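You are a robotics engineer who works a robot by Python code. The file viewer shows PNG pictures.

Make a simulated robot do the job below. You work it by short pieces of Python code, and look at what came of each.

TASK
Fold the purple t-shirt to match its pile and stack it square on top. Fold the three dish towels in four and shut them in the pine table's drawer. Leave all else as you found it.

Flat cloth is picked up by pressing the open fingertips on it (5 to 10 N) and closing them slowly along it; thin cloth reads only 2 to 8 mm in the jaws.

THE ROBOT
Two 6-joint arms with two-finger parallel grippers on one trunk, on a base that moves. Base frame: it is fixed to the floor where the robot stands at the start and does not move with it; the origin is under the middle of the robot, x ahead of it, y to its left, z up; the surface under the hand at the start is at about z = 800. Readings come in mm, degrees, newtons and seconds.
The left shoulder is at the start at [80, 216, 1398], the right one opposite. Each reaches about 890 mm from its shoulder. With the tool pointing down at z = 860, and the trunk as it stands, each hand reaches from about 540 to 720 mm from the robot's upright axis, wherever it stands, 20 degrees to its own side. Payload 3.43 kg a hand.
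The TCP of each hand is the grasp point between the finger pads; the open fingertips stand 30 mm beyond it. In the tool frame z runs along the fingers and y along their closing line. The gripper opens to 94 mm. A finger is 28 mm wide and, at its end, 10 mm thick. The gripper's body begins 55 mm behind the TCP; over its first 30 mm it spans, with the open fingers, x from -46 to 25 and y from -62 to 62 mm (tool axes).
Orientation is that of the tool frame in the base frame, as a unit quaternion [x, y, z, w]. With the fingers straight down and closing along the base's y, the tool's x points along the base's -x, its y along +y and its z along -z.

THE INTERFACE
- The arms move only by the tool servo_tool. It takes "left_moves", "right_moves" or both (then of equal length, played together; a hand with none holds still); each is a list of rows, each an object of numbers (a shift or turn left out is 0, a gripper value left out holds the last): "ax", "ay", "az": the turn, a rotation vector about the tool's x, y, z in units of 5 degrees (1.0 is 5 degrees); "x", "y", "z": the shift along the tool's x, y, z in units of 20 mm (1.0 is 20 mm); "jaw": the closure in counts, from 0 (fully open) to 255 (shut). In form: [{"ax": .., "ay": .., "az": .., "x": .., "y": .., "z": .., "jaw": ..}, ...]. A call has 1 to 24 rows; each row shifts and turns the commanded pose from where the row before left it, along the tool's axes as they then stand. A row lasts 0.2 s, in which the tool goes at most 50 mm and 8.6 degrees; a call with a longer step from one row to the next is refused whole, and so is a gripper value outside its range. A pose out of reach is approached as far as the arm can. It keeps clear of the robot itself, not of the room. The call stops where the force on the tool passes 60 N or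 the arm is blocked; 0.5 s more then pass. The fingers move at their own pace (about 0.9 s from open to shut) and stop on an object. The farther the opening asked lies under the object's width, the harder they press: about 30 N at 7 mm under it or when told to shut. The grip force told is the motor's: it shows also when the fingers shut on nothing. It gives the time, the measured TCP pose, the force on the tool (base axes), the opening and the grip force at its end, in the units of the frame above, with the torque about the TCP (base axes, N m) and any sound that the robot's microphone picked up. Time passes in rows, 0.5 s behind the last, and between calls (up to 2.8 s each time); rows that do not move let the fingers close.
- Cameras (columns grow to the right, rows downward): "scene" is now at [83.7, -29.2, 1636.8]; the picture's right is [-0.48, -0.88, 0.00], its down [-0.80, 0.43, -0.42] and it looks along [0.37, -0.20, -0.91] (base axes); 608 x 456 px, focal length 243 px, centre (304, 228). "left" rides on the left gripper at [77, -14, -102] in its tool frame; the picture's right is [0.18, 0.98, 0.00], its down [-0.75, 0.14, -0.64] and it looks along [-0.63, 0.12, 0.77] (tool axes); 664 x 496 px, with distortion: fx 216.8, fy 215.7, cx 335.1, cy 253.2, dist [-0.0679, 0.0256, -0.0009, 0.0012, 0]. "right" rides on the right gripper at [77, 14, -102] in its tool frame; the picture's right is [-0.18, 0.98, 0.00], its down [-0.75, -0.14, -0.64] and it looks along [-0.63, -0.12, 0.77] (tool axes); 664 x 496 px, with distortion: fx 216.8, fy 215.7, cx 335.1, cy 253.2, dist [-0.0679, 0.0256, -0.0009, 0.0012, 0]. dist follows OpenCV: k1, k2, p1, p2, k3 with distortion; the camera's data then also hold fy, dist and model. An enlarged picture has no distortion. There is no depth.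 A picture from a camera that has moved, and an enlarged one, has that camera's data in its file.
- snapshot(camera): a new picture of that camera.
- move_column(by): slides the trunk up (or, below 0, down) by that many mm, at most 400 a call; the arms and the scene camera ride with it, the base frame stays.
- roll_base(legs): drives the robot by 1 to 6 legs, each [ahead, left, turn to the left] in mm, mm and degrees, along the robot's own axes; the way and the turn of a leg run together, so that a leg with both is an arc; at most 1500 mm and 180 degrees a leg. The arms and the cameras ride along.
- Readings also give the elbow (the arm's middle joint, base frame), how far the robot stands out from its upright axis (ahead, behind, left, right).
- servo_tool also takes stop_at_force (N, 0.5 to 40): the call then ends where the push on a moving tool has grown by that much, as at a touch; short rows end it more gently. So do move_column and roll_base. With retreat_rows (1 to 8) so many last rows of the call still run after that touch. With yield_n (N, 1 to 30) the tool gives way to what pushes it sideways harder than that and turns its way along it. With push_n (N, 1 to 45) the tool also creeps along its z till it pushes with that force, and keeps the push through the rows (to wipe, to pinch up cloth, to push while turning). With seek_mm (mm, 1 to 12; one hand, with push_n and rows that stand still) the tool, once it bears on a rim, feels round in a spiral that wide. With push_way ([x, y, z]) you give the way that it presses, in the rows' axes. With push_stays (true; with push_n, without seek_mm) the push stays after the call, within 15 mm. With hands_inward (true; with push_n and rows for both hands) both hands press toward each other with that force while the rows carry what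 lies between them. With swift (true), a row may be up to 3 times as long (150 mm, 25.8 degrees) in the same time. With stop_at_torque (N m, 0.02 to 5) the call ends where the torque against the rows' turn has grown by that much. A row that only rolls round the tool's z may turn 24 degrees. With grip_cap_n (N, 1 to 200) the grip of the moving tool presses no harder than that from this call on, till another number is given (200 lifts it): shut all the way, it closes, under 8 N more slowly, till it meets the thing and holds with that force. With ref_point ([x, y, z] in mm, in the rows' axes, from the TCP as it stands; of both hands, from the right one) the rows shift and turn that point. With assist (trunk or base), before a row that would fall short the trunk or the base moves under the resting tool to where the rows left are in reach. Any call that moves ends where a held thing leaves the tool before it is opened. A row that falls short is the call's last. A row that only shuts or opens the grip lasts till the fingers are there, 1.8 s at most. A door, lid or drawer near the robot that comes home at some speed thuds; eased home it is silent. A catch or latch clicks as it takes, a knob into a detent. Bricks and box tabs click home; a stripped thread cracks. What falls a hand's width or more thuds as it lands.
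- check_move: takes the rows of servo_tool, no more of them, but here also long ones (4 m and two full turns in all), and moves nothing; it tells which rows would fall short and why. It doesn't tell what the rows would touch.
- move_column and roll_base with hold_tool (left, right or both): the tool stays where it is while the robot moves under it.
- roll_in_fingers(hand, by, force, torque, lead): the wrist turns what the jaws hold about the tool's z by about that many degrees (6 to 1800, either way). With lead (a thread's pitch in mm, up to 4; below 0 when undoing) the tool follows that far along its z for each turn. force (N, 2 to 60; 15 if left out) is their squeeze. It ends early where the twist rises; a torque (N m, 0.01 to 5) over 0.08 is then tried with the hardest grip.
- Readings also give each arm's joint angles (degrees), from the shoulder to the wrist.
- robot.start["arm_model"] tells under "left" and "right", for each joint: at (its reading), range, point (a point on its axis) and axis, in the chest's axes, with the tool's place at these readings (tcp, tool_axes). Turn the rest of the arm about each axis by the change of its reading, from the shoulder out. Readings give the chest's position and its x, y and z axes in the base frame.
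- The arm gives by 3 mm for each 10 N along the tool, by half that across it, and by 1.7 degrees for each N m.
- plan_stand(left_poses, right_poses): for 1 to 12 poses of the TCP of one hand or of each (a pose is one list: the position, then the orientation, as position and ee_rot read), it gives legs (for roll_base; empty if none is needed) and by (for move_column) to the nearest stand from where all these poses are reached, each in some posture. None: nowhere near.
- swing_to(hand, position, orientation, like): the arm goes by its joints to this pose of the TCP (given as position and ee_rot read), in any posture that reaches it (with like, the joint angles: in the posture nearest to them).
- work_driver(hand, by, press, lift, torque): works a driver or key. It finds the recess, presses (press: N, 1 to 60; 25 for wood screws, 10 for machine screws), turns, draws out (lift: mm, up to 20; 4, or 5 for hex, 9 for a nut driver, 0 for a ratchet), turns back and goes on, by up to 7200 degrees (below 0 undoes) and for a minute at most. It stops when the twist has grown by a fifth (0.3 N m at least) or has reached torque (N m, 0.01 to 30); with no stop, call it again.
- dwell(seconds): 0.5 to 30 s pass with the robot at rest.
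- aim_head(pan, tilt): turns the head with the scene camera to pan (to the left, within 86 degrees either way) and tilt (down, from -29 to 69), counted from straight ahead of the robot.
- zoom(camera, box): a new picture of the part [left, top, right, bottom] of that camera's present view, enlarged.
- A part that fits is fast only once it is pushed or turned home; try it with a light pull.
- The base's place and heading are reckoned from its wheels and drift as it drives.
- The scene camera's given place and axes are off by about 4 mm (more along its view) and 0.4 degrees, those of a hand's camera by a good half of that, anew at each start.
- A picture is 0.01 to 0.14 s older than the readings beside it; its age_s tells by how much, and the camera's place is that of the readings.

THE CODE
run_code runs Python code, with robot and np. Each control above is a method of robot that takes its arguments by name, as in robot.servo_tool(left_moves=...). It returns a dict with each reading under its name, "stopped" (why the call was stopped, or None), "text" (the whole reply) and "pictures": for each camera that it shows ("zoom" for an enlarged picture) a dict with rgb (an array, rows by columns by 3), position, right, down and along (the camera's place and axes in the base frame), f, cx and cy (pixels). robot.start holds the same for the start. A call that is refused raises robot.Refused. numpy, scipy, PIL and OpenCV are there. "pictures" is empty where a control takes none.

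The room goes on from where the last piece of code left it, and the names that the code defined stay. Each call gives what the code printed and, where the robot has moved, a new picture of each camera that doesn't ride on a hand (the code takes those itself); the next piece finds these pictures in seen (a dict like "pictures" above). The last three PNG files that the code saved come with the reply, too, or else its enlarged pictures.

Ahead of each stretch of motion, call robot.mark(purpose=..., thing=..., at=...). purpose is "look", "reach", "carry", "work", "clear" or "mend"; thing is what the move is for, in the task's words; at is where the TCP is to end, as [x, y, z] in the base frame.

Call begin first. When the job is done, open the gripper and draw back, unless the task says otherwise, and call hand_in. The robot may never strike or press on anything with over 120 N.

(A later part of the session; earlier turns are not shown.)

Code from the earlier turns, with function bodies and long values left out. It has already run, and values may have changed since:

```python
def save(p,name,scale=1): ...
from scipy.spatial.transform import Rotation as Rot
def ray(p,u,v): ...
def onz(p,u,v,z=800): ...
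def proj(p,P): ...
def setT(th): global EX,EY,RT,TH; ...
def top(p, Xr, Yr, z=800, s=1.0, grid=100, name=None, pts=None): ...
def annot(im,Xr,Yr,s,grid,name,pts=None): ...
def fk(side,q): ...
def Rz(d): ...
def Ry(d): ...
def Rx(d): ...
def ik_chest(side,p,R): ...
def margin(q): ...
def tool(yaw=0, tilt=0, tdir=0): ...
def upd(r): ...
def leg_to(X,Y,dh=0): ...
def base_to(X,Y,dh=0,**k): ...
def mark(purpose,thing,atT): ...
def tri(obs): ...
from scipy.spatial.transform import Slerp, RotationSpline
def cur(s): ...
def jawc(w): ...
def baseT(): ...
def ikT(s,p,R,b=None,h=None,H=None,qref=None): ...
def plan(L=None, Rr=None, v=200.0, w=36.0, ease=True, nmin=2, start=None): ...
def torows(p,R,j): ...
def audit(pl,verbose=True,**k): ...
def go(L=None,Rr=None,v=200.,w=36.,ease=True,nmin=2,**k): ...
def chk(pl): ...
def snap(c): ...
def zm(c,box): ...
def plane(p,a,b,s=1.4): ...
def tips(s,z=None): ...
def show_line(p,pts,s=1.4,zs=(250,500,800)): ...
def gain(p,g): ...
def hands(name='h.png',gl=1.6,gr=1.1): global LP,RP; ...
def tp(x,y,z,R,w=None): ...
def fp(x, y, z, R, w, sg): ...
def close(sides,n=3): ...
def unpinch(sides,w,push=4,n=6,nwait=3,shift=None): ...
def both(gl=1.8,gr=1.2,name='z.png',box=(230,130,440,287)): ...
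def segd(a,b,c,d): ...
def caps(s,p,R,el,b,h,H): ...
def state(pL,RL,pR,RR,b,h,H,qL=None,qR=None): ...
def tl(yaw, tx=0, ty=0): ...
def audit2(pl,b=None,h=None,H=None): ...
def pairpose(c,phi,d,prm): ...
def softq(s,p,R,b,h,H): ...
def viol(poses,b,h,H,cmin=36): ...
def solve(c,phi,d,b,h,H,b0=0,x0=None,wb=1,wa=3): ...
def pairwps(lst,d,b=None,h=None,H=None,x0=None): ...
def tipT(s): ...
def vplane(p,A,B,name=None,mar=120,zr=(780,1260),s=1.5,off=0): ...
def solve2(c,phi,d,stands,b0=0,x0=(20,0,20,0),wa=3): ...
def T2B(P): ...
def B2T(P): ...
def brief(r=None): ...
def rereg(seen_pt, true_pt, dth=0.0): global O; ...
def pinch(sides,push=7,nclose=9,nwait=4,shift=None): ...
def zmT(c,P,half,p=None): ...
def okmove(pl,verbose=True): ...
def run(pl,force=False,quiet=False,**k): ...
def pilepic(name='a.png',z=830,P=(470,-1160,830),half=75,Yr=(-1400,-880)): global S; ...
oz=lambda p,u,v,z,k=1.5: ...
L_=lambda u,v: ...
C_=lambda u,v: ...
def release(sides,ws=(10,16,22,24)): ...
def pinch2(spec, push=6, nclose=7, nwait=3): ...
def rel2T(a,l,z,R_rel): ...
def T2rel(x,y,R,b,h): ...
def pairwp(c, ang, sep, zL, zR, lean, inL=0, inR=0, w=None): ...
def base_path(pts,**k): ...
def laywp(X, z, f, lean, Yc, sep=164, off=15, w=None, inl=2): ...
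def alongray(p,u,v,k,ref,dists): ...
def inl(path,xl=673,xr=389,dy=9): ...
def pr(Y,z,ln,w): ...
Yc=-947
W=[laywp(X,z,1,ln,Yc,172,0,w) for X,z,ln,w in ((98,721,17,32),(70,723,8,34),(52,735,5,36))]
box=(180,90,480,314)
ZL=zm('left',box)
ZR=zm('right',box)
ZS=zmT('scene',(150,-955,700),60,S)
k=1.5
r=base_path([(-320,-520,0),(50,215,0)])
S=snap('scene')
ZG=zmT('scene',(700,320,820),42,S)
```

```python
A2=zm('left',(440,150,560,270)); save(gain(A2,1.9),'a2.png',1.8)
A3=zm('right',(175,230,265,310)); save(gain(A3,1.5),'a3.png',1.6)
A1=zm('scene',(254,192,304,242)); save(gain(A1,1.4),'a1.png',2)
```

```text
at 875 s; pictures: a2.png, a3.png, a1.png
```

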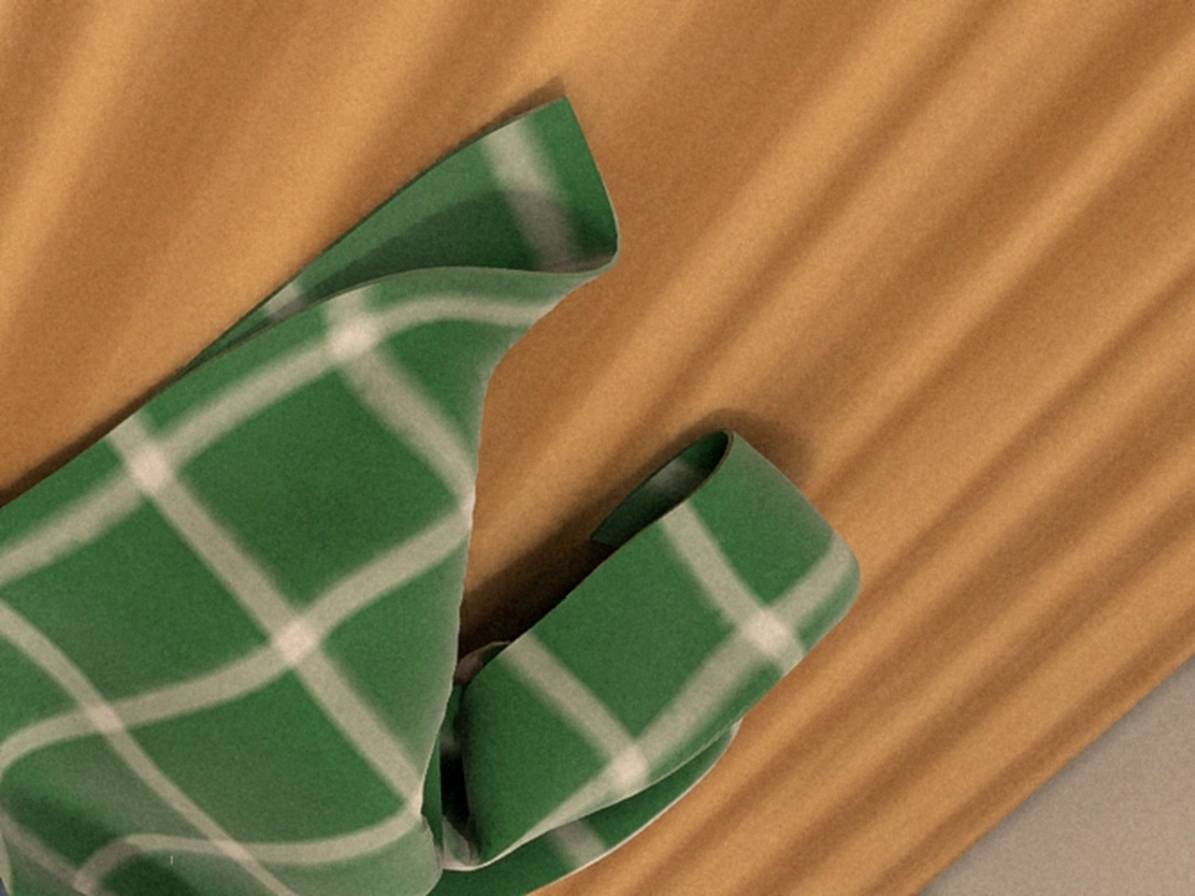

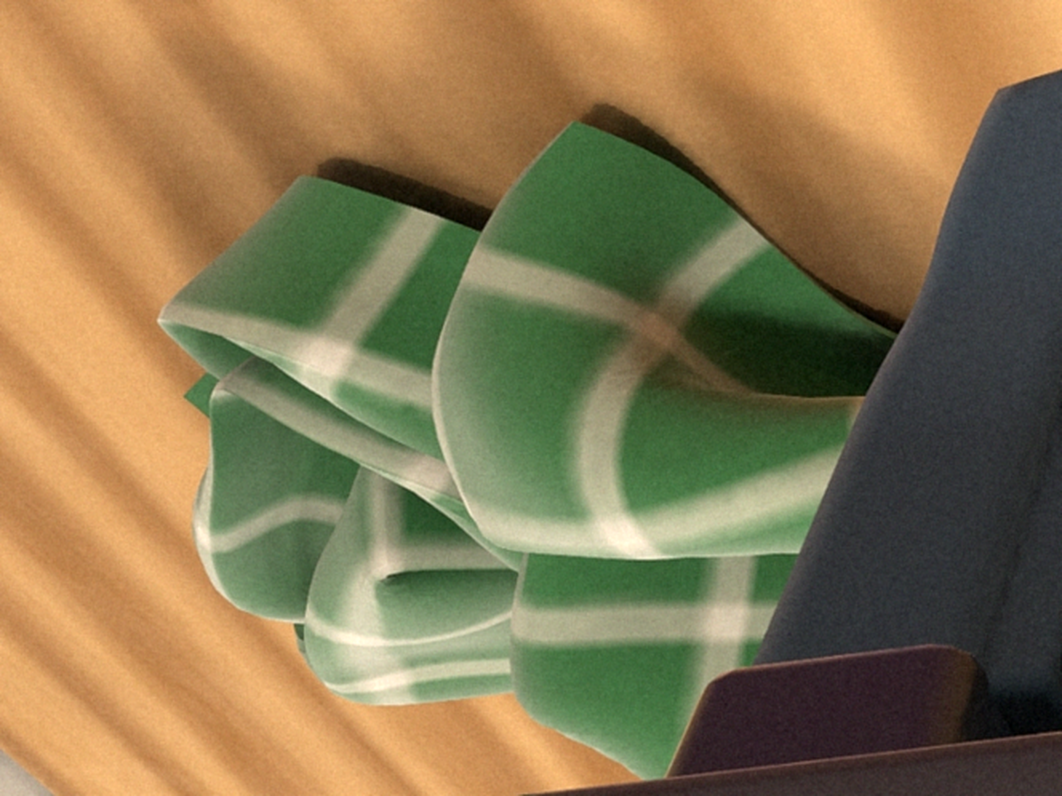

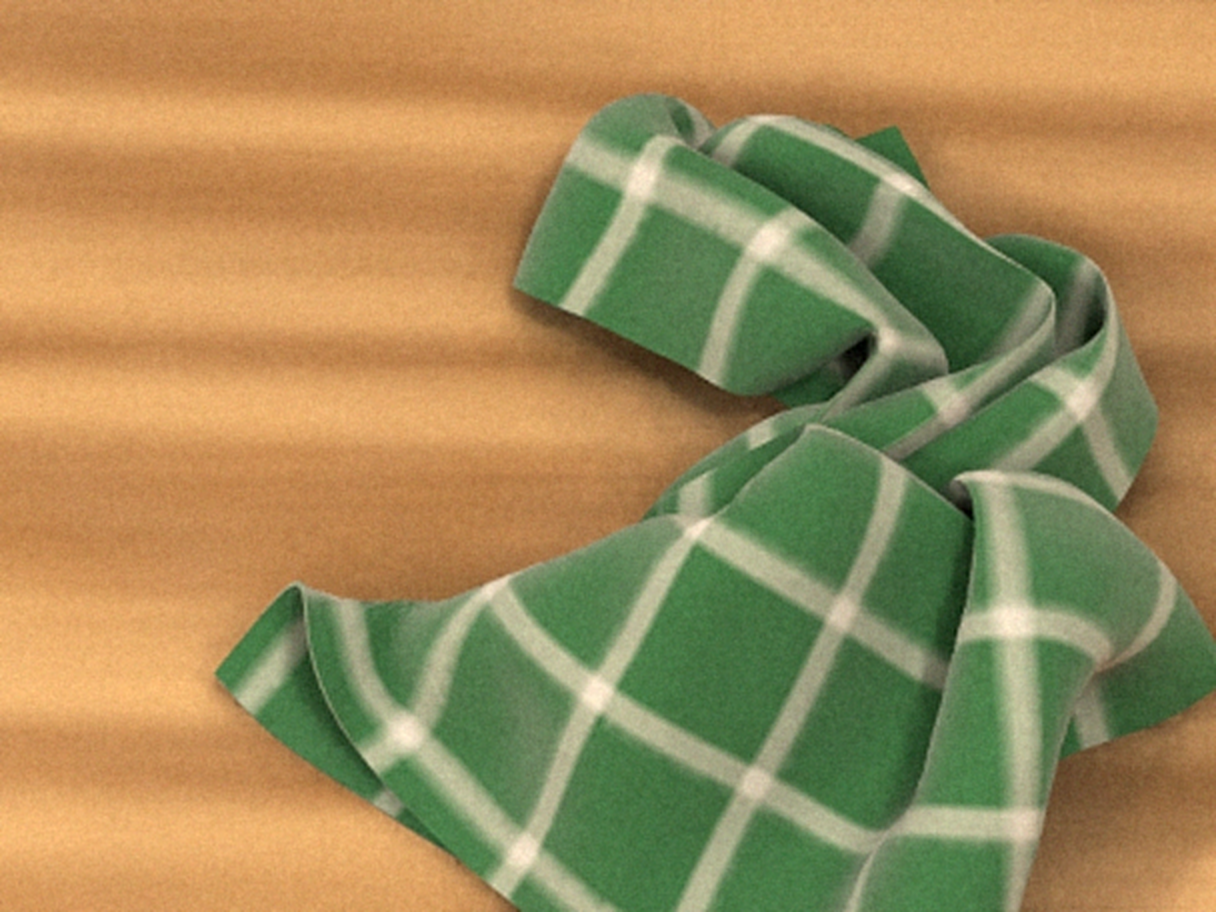

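```python
G1,e=tri([(A1,216/2,674/2),(A2,566/1.8,96/1.8)]); print('G1',G1,e)
print('fold',tri([(A1,297/2,583/2),(A2,618/1.8,255/1.8)]))
print('top edge line1',tri([(A1,366/2,762/2),(A2,345/1.8,292/1.8)]))
print('top edge line2',tri([(A1,506/2,892/2),(A2,120/1.8,425/1.8)]))
print('long edge line1',tri([(A1,243/2,704/2),(A2,503/1.8,127/1.8)]),'line2',tri([(A1,385/2,808/2),(A2,278/1.8,292/1.8)]))
print('G4 loop',tri([(A1,514/2,287/2),(A2,727/1.8,430/1.8)]))
print('edge',oz(S,250,327,800,1),oz(S,520,329,800,1))
top(A1,(560,760),(300,500),803,4,25,'t1.png')
```

```text
G1 [675.4 433.4 806.4] [1.1, 1.1]
fold (array([689. , 413.1, 823.7]), [1.5, 1.5])
top edge line1 (array([650.3, 396.1, 808.9]), [1.3, 1.3])
top edge line2 (array([620.9, 363.5, 803.1]), [0.1, 0.1])
long edge line1 (array([668.3, 426.6, 804.5]), [1.3, 1.3]) line2 (array([642.4, 392.2, 802.1]), [1.0, 1.0])
G4 loop (array([787.2, 372.3, 805.3]), [1.9, 1.9])
edge [289. 419. 800.] [ 289. -493.  800.]
at 875 s; pictures: t1.png
```

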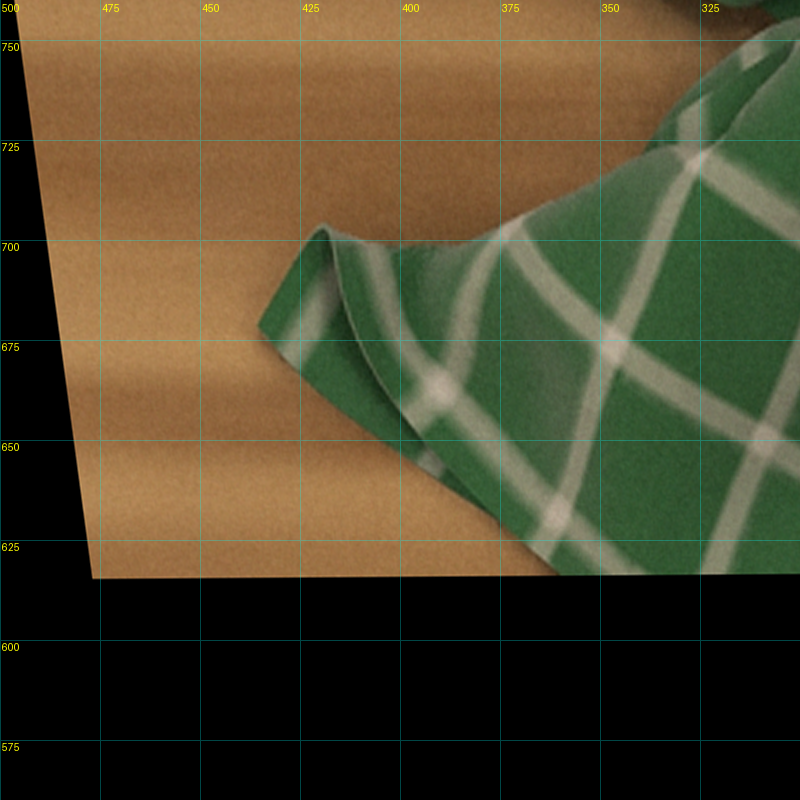

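```python
u=np.array([-0.62,-0.785]); v=np.array([0.785,-0.62]); p=G1[:2]+12*u-1*v
RL=tl(-38,3,0)
mark('reach','the green dish towel',[p[0],p[1],832])
pl=plan([tp(600,420,875,tl(-52,7,0),15),tp(p[0]-2,p[1]+2,835,RL,0),tp(p[0],p[1],808,RL,0)],None,v=170); audit(pl)
r=run(pl)
save(gain(zm('left',(230,120,450,285)),1.8),'z.png',1.2)
```

```text
audit left rows 10 margin (np.float64(19.3), 3, array([ -8.,  -0.,   0., 107.,  -2., -96., -66.])) elbow z 1066 jump 15 end q [ -3.  35.   0.  41.  -0. -73. -35.]
t 878.4 stopped None base [ 41.  236.4] 0.5 H 1430.2
  left tip [667.3 424.8 806.8] F [-0.   0.9 -0.2] w 0.0 gf 23.5 q [ -3  35   0  41   0 -73 -35]
  right tip [438.1 103.8 899.7] F [ 0.2 -0.5  1.4] w 47.9 gf 0.0 q [-17 -13   0 120  -4 -93 -73]
  err left [ 0.1  0.3 -1.2] 0.2
at 878 s; pictures: scene, z.png
```

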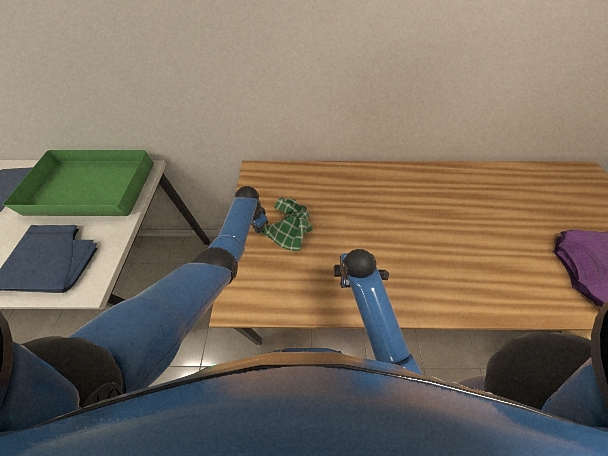

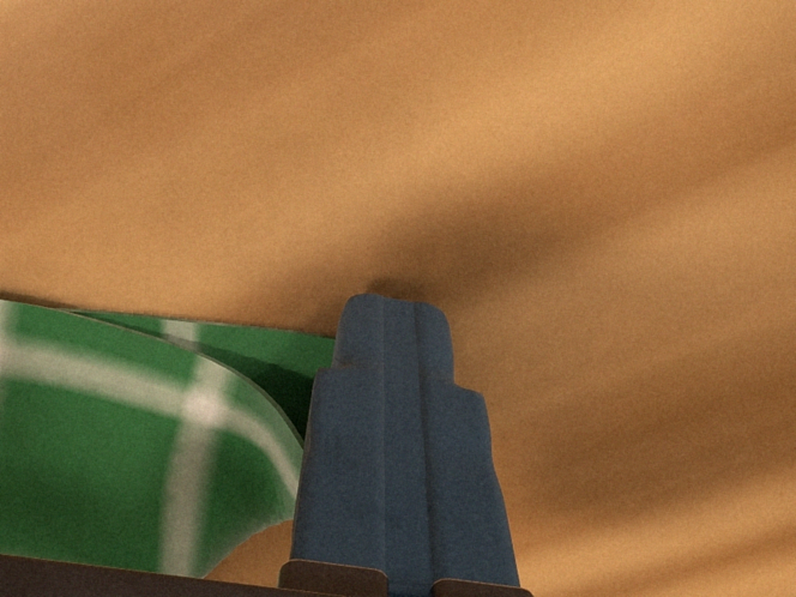

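```python
p0,_=cur('left'); t0=tipT('left'); RL=tl(-38,-1,0)
mark('work','the green dish towel',[t0[0]-43,t0[1]+34,832])
go([tp(t0[0]+1,t0[1]-1,804.5,RL,0)],None,v=30,quiet=True)
rows=[dict(jaw=255)]*3+[dict(x=0.35,jaw=255)]*8
r=upd(robot.servo_tool(left_moves=rows,push_n=5)); brief(r)
t1=tipT('left')
q=t1[:2]+17*u+8*v
r=go([tp(t1[0],t1[1],825,RL,10),tp(q[0],q[1],850,tl(-38),50)],None,v=90,quiet=True)
LP=snap('left'); top(gain(LP,1.6),(560,760),(330,530),802,4,25,'t1.png'); S=snap('scene'); save(gain(zmT('scene',(660,400,810),32,S),1.3),'z.png',1.5)
```

```text
t 881.9 stopped None base [ 41.  236.4] 0.5 H 1430.2
  left tip [626.3 457.2 801.5] F [ 2.2 -0.3  5.2] w 0.0 gf 23.8 q [  0  29   0  51   0 -80 -39]
  right tip [437.7 103.7 900. ] F [-0.2  1.2  1.7] w 47.9 gf 0.0 q [-17 -13   0 120  -4 -93 -73]
at 884 s; pictures: scene, t1.png, z.png
```

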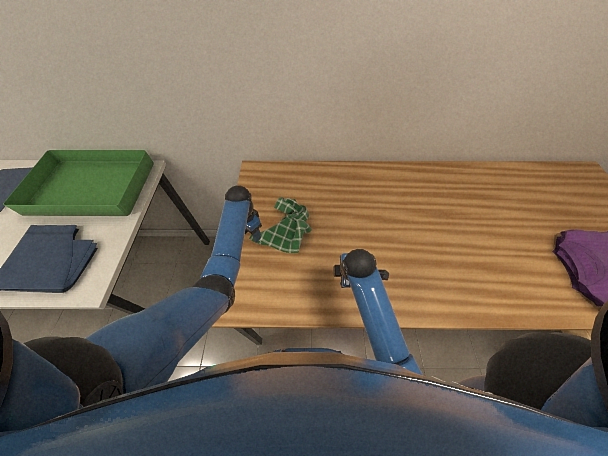

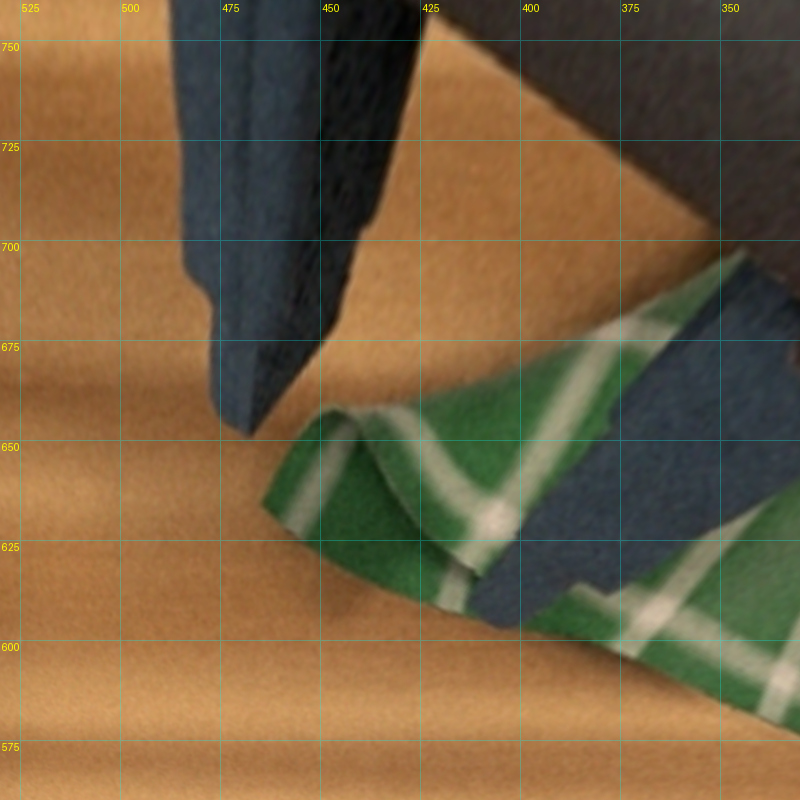

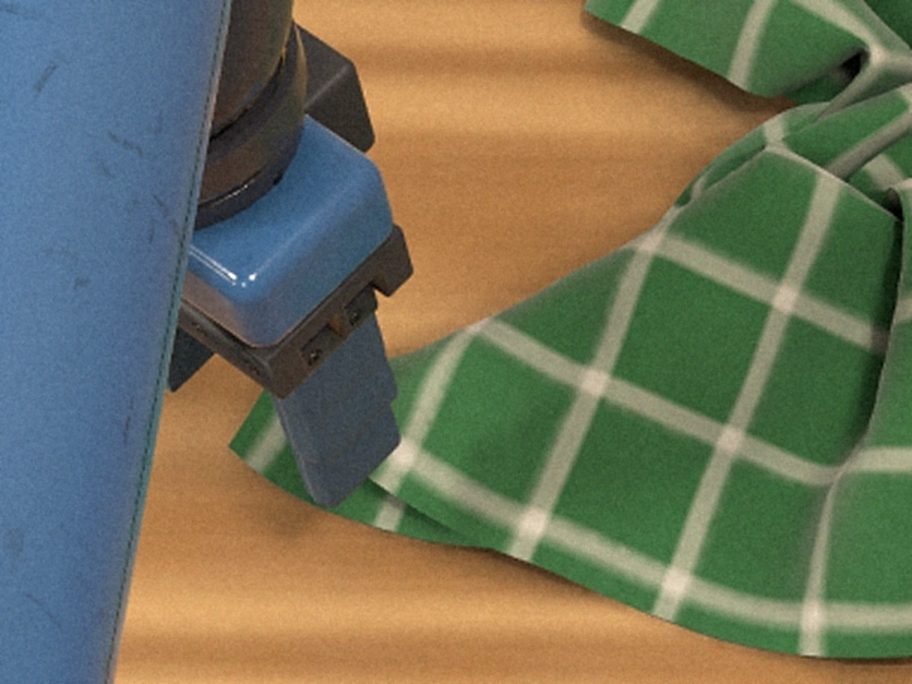

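```python
ZL=zmT('left',(625,440,805),55,LP); save(gain(ZL,1.9),'a2.png',1.5); ZS=zmT('scene',(660,400,810),32,S)
print(oz(ZS,230,446,803),oz(ZS,385,530,802),oz(ZS,372,478,808))
```

```text
[633. 466. 803.] [606. 418. 802.] [620. 422. 808.]
at 884 s; pictures: a2.png
```

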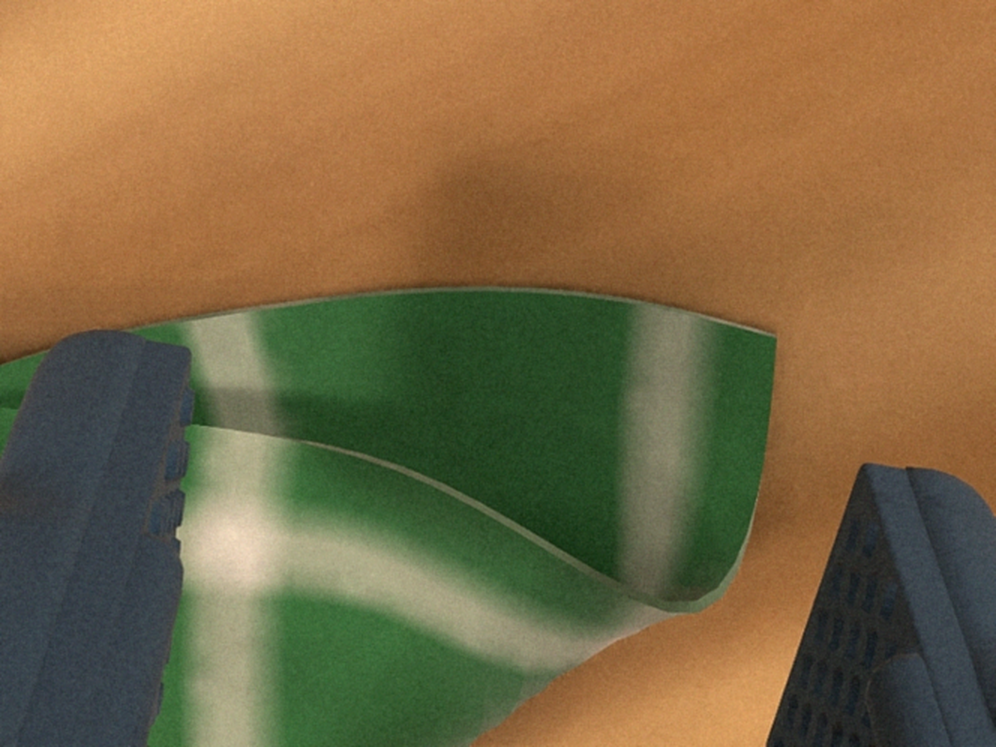

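```python
k=1.5
G1,e=tri([(ZS,230/k,446/k),(ZL,776/k,337/k)]); print(G1,e)
E2,e=tri([(ZS,385/k,530/k),(ZL,222/k,316/k)]); print(E2,e)
T1,e=tri([(ZS,376/k,480/k),(ZL,240/k,432/k)]); print(T1,e)
u=(E2-G1)[:2]; u/=np.linalg.norm(u); v=np.array([-u[1],u[0]]); print(u,v,np.degrees(np.arctan2(v[1],v[0])))
uv=lambda P:(round(float((P[:2]-G1[:2])@u),1),round(float((P[:2]-G1[:2])@v),1))
print(uv(T1),uv(oz(ZL,480,288,802)),[uv(oz(ZL,420,472,z)) for z in (810,816)],[uv(oz(ZL,690,608,z)) for z in (818,824)])
```

```text
[632.9 465.4 804. ] [0.5, 0.5]
[608.  418.4 800.4] [0.8, 0.8]
[613.6 419.2 817.7] [0.2, 0.2]
[-0.46814685 -0.88365068] [ 0.88365068 -0.46814685] -27.914071669557018
(49.9, 4.6) (28.1, -3.1) [(33.6, 12.2), (33.2, 8.7)] [(7.8, 22.4), (7.9, 17.9)]
at 884 s; pictures: none, as the robot has not moved
```

```python
RL=tl(-29); c=lambda a,b_:G1[:2]+a*u+b_*v
mark('reach','the green dish towel',[*c(28,1),832])
r=go([tp(*c(28,-12),830,RL,48),tp(*c(28,-14),810,RL,48),tp(*c(28,-6),806.5,RL,48),tp(*c(28,1),806,RL,48)],None,v=50)
LP=snap('left'); ZL=zm('left',(250,140,430,275)); save(gain(ZL,1.9),'a2.png',1.5)
```

```text
t 886.0 stopped None base [ 41.  236.4] 0.5 H 1430.2
  left tip [620.7 440.  806.1] F [ 1.1  0.9 -1.1] w 46.5 gf 0.1 q [ -2  27   0  55   0 -82 -28]
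  right tip [438.  103.9 899.8] F [-0.4  1.   1.4] w 47.9 gf 0.1 q [-17 -13   0 120  -4 -93 -73]
  err left [ 0.2 -0.2  0.1] 0.5
at 886 s; pictures: scene, a2.png
```

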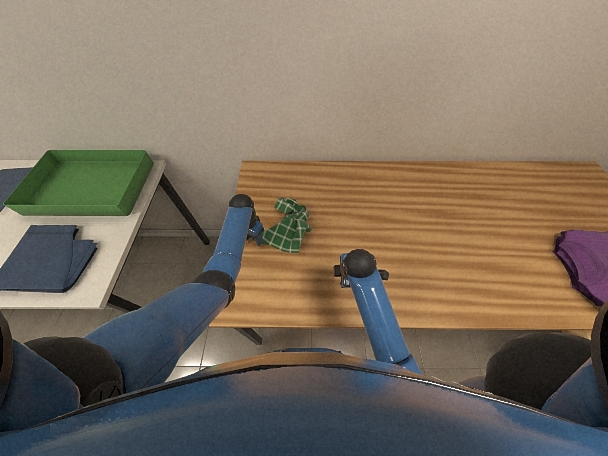

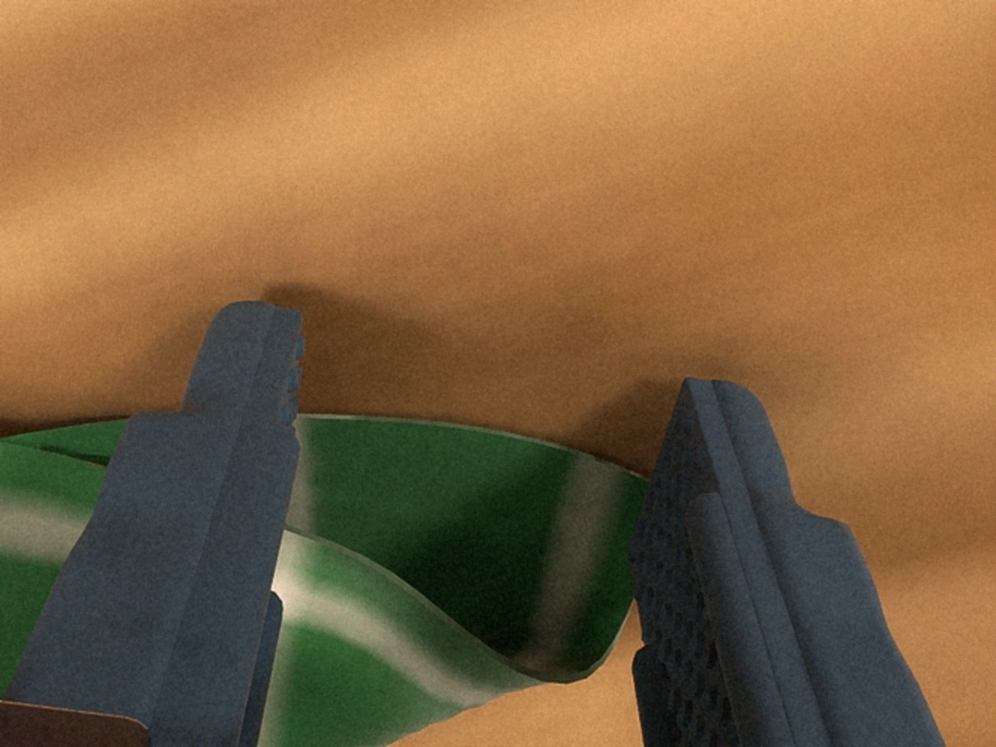

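```python
t=tipT('left'); rel=lambda P:(round(float((P[:2]-t[:2])@u),1),round(float((P[:2]-t[:2])@v),1))
ozf=lambda p,a,b_,z,k=1.5:B2T(onz(p,a/k,b_/k,z))
print('edge',[rel(ozf(ZL,a,b_,801.5)) for a,b_ in ((130,416),(305,414),(470,425),(600,459),(646,478))])
print('short',[rel(ozf(ZL,632,600,z)) for z in (804,810)],'arch',[rel(ozf(ZL,290,530,z)) for z in (812,818)],[rel(ozf(ZL,450,618,z)) for z in (815,821)])
print('finger',rel(ozf(ZL,688,380,806)),rel(ozf(ZL,632,555,806)),rel(ozf(ZL,302,312,806)))
```

```text
edge [(44.0, 6.6), (21.1, 2.6), (-0.7, 0.7), (-18.9, 3.1), (-25.8, 5.1)]
short [(-28.4, 24.3), (-26.7, 19.8)] arch [(21.1, 14.0), (20.7, 9.7)] [(-1.5, 23.0), (-0.9, 18.1)]
finger (-26.2, -12.5) (-25.9, 15.0) (22.1, -13.8)
at 886 s; pictures: none, as the robot has not moved
```

```python
q=t[:2]+5*u+1.5*v
go([tp(*q,805.5,RL,48)],None,v=30,quiet=True)
r=pinch(['left'],push=7,nclose=9,nwait=3)
LP=snap('left'); ZL=zm('left',(250,140,430,275)); save(gain(ZL,1.9),'a2.png',1.2); S=snap('scene'); save(gain(zmT('scene',(650,410,810),30,S),1.3),'z.png',1.5)
```

```text
t 892.0 stopped None base [ 41.  236.4] 0.5 H 1430.2
  left tip [621.2 434.5 801.3] F [0.9 1.6 8.2] w 2.4 gf 30.2 q [ -2  27   0  54   0 -80 -27]
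  right tip [437.3 103.7 900.2] F [-0.6  1.   0.3] w 47.9 gf 0.2 q [-17 -13   0 120  -4 -93 -73]
at 892 s; pictures: scene, a2.png, z.png
```

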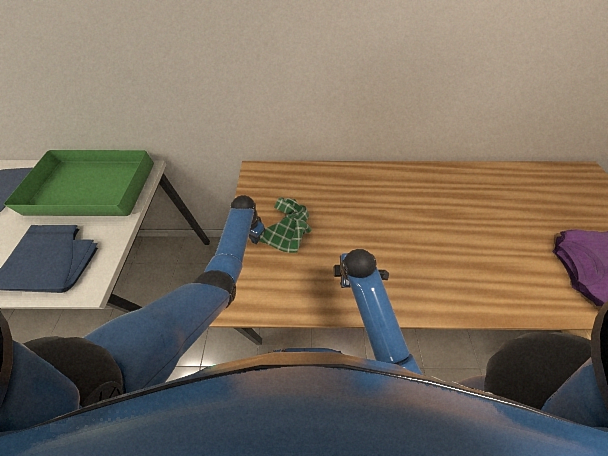

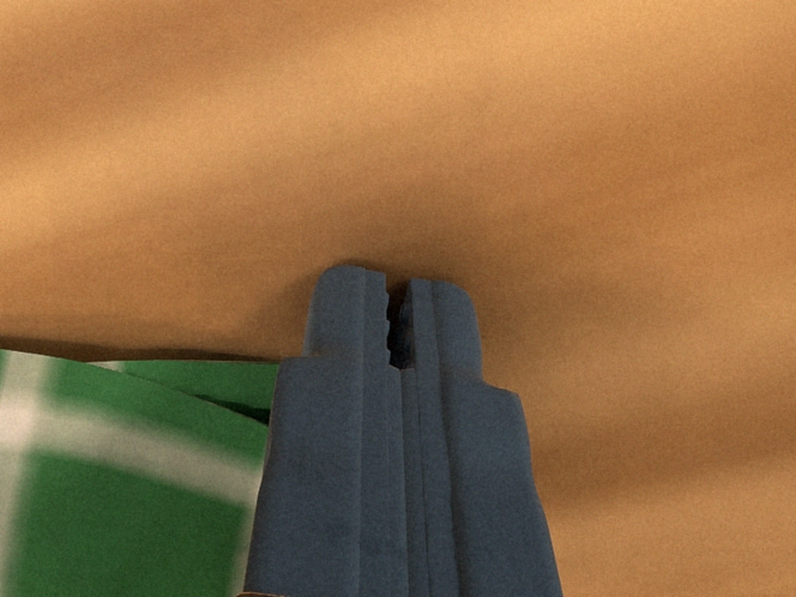

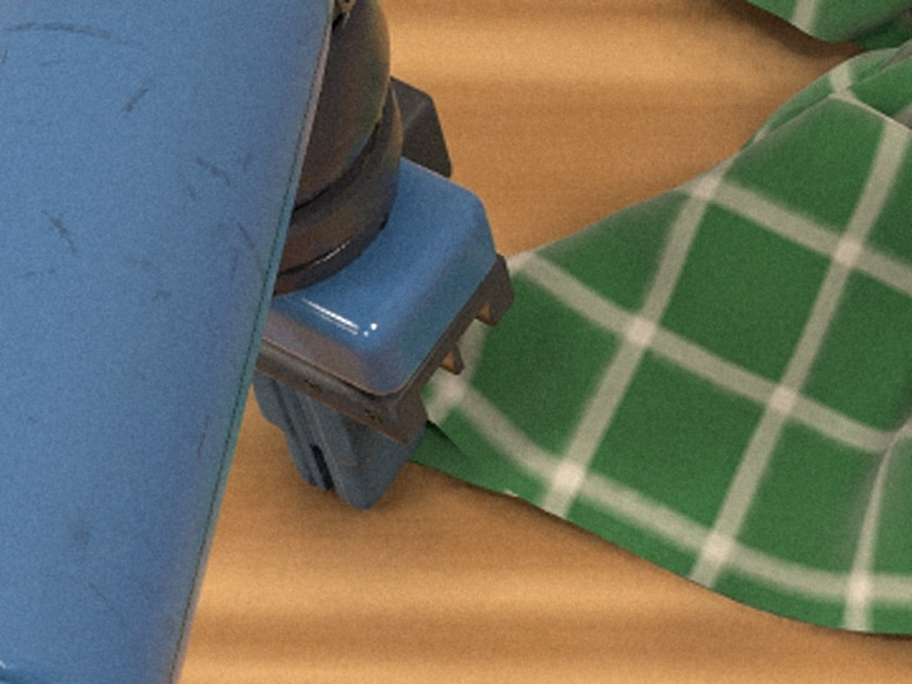

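```python
b,h=baseT(); t=tipT('left'); tr=tipT('right')
pe,_=rel2T(531,75,1191,np.eye(3)); pre,_=rel2T(380,-150,870,np.eye(3))
R0r=cur('right')[1]; RA=tool(35,45,35); sl=Slerp([0,1],Rot.from_matrix([R0r,RA]))
L=[];Rr=[]
for f,z,yaw,ln in ((0.02,860,-25,2),(0.2,950,5,13),(0.5,1040,45,28),(0.8,1125,85,42),(1,1191,115,52)):
    xy=t[:2]+(pe[:2]-t[:2])*f
    L.append(tp(xy[0],xy[1],z,tl(yaw,ln,0))); Rr.append(tp(*(tr+(pre-tr)*f),sl(f).as_matrix(),48+17*f))
pl=plan(L,Rr,v=160,w=38); audit(pl); audit2(pl)
mark('work','the green dish towel',L[-1][0])
r=run(pl)
S=snap('scene'); save(gain(zmT('scene',(620,310,950),70,S),1.3),'z2.png',1.5); hands('h.png',1.8,1.2)
```

```text
audit left rows 23 margin (np.float64(8.9), 23, array([ -28.,   11.,    0.,  138.,  -21., -100.,  129.])) elbow z 1078 jump 8 end q [ -28.   11.    0.  138.  -21. -100.  129.]
 audit right rows 23 margin (np.float64(22.3), 0, array([-17., -13.,   0., 120.,  -4., -93., -73.])) elbow z 1069 jump 2 end q [ 10. -30.   0. 115.  37. -56. -57.]
 clearance [246, 249, 252, 255, 257, 256, 257, 249, 244, 240, 237, 234, 234, 237, 244, 252, 262, 272, 285, 287, 285, 283, 280, 278]
t 897.1 stopped None base [ 41.  236.4] 0.5 H 1430.2
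  left tip [ 572.2  317.8 1188.6] F [-0.5 -0.4 -1.3] w 2.4 gf 30.1 q [ -27   11    0  138  -20 -100  128]
  right tip [422.7  89.2 869.1] F [-0.6 -2.3  1. ] w 63.0 gf 0.0 q [  9 -30   0 115  36 -56 -57]
  err left [ 1.   1.9 -2.3] 0.5
  err right [ 0.4 -0.4 -0.8] 0.4
at 898 s; pictures: scene, z2.png, h.png
```

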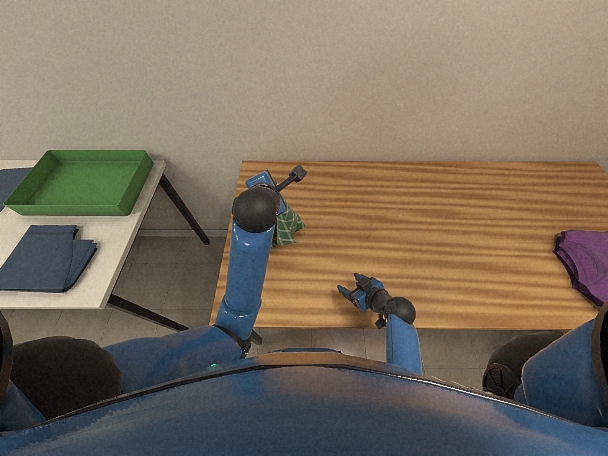

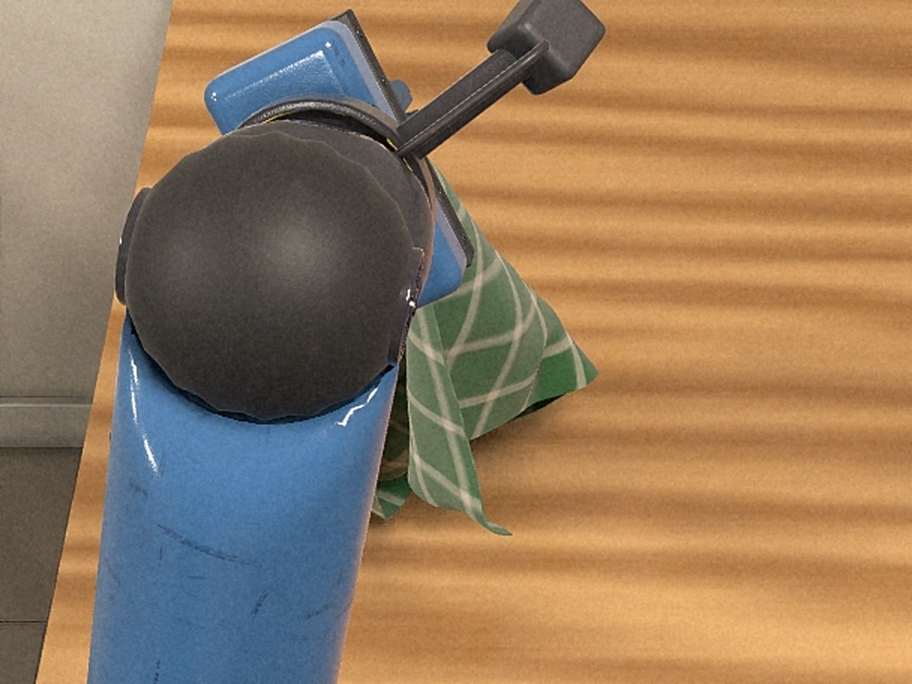

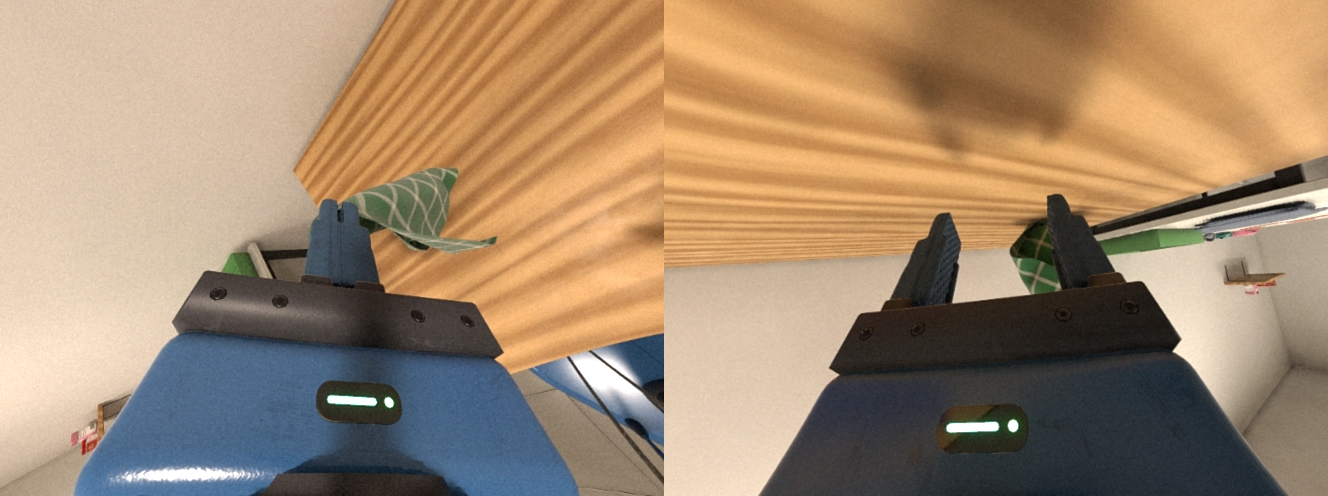

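```python
mark('carry','the green dish towel',[160,-150,1210])
r=base_to(-375,-225,0); brief(r)
upd(robot.dwell(seconds=8))
S=snap('scene'); t=tipT('left'); A1=zmT('scene',t-[0,20,330],55,S); save(gain(A1,1.5),'a1.png',2); hands('h.png',1.8,1.3)
```

```text
t 902.8 stopped None base [-377.7 -229.5] -0.0 H 1430.2
  left tip [ 154.2 -151.9 1188.6] F [ 0.4 -1.2 -0.1] w 2.4 gf 29.6 q [ -27   11    0  138  -20 -100  128]
  right tip [   2.9 -378.5  869.5] F [-0.6 -2.5  0.7] w 63.0 gf 0.0 q [  9 -30   0 115  36 -56 -57]
at 912 s; pictures: scene, a1.png, h.png
```

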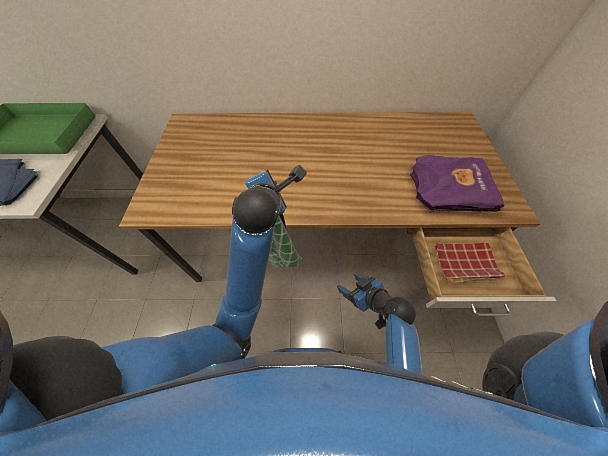

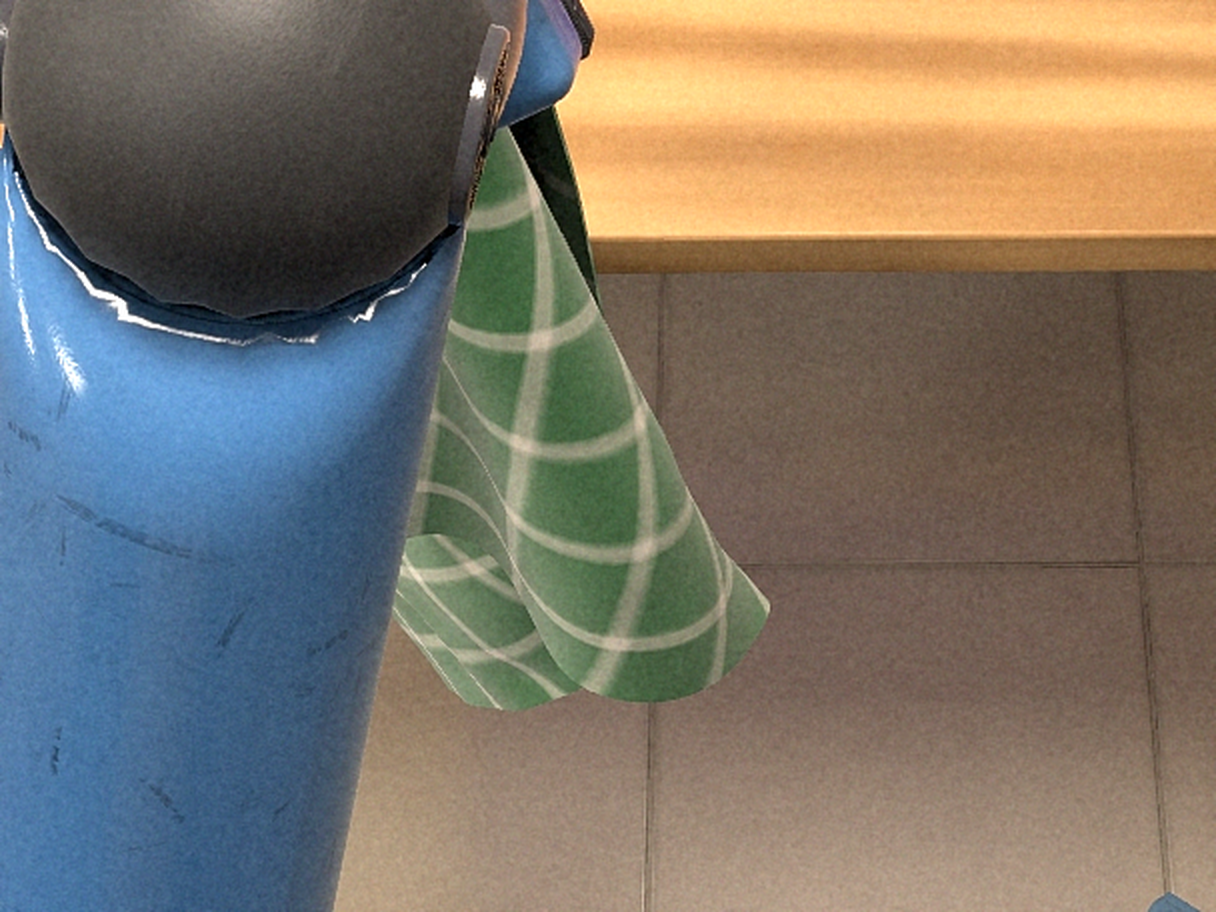

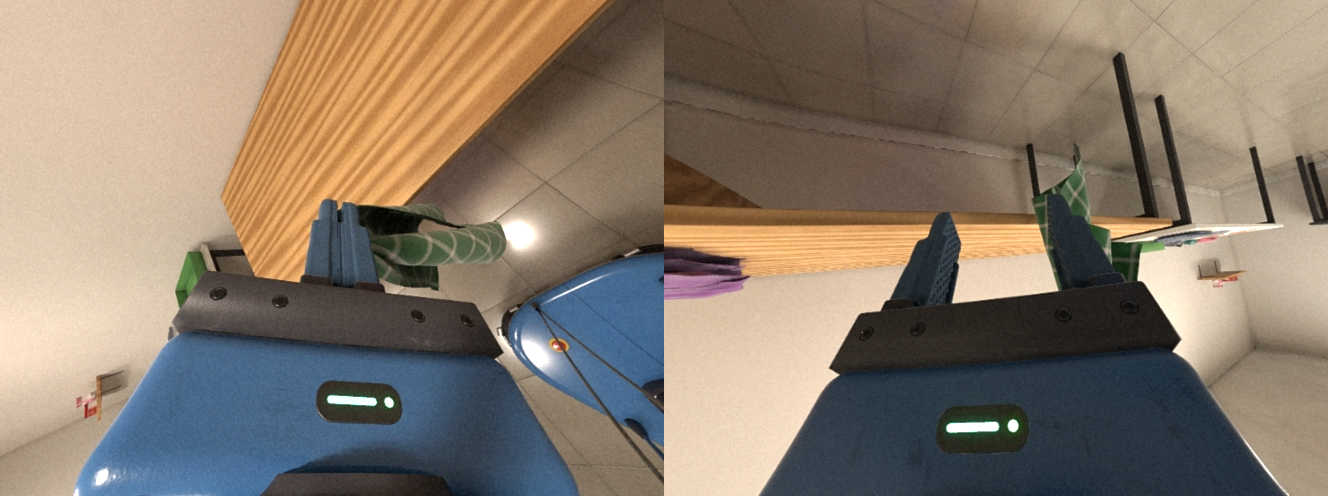

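```python
A2=zm('left',(345,180,520,305)); save(gain(A2,2.3),'a2.png',1.8)
A3=zm('right',(330,135,510,295)); save(gain(A3,1.9),'a3.png',1.8)
```

```text
at 912 s; pictures: a2.png, a3.png
```

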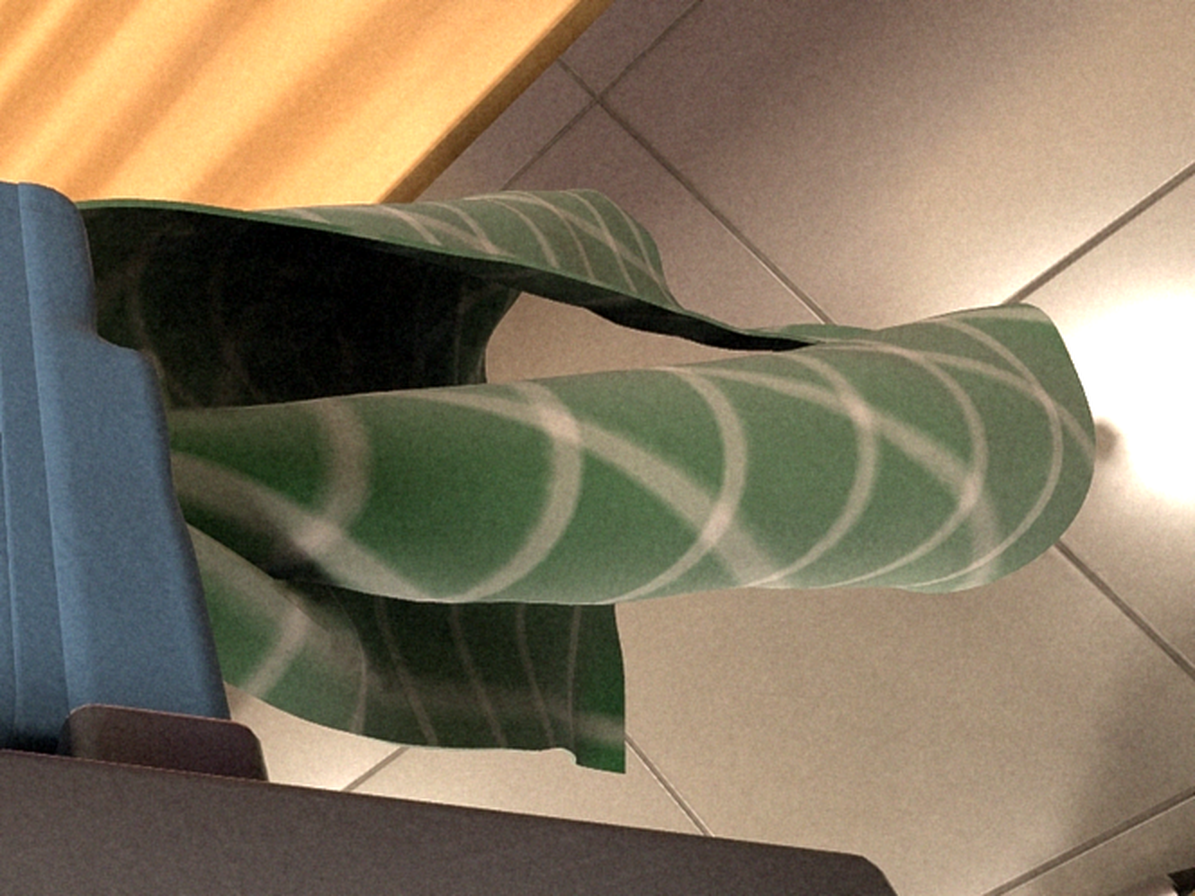

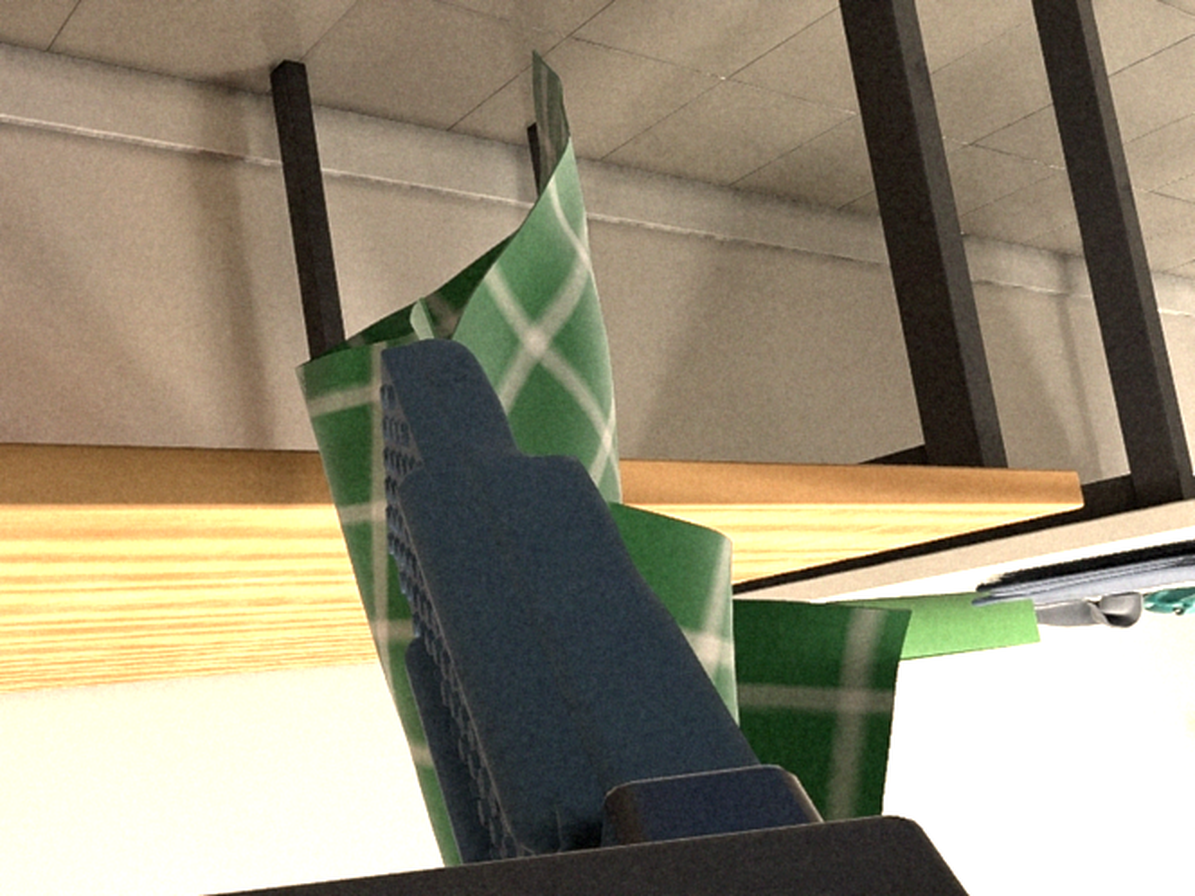

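```python
B2_=zm('left',(440,205,510,250)); save(gain(B2_,2.6),'a2.png',1.6)
B3=zm('right',(355,170,415,215)); save(gain(B3,2.0),'a3.png',1.6)
print(tri([(A2,880/1.8,327/1.8),(A3,418/1.8,302/1.8)]))
print('lobe tip',tri([(A1,770/2,608/2),(A2,1035/1.8,305/1.8)]),'G2',tri([(A2,625/1.8,772/1.8),(A3,910/1.8,612/1.8)]))
```

```text
(array([ 140.7, -190.6,  771.9]), [2.0, 2.0])
lobe tip (array([ 116.6, -223.3,  820.8]), [0.7, 0.7]) G2 (array([ 74.8, -76.3, 888.4]), [1.4, 1.4])
at 912 s; pictures: a2.png, a3.png
```

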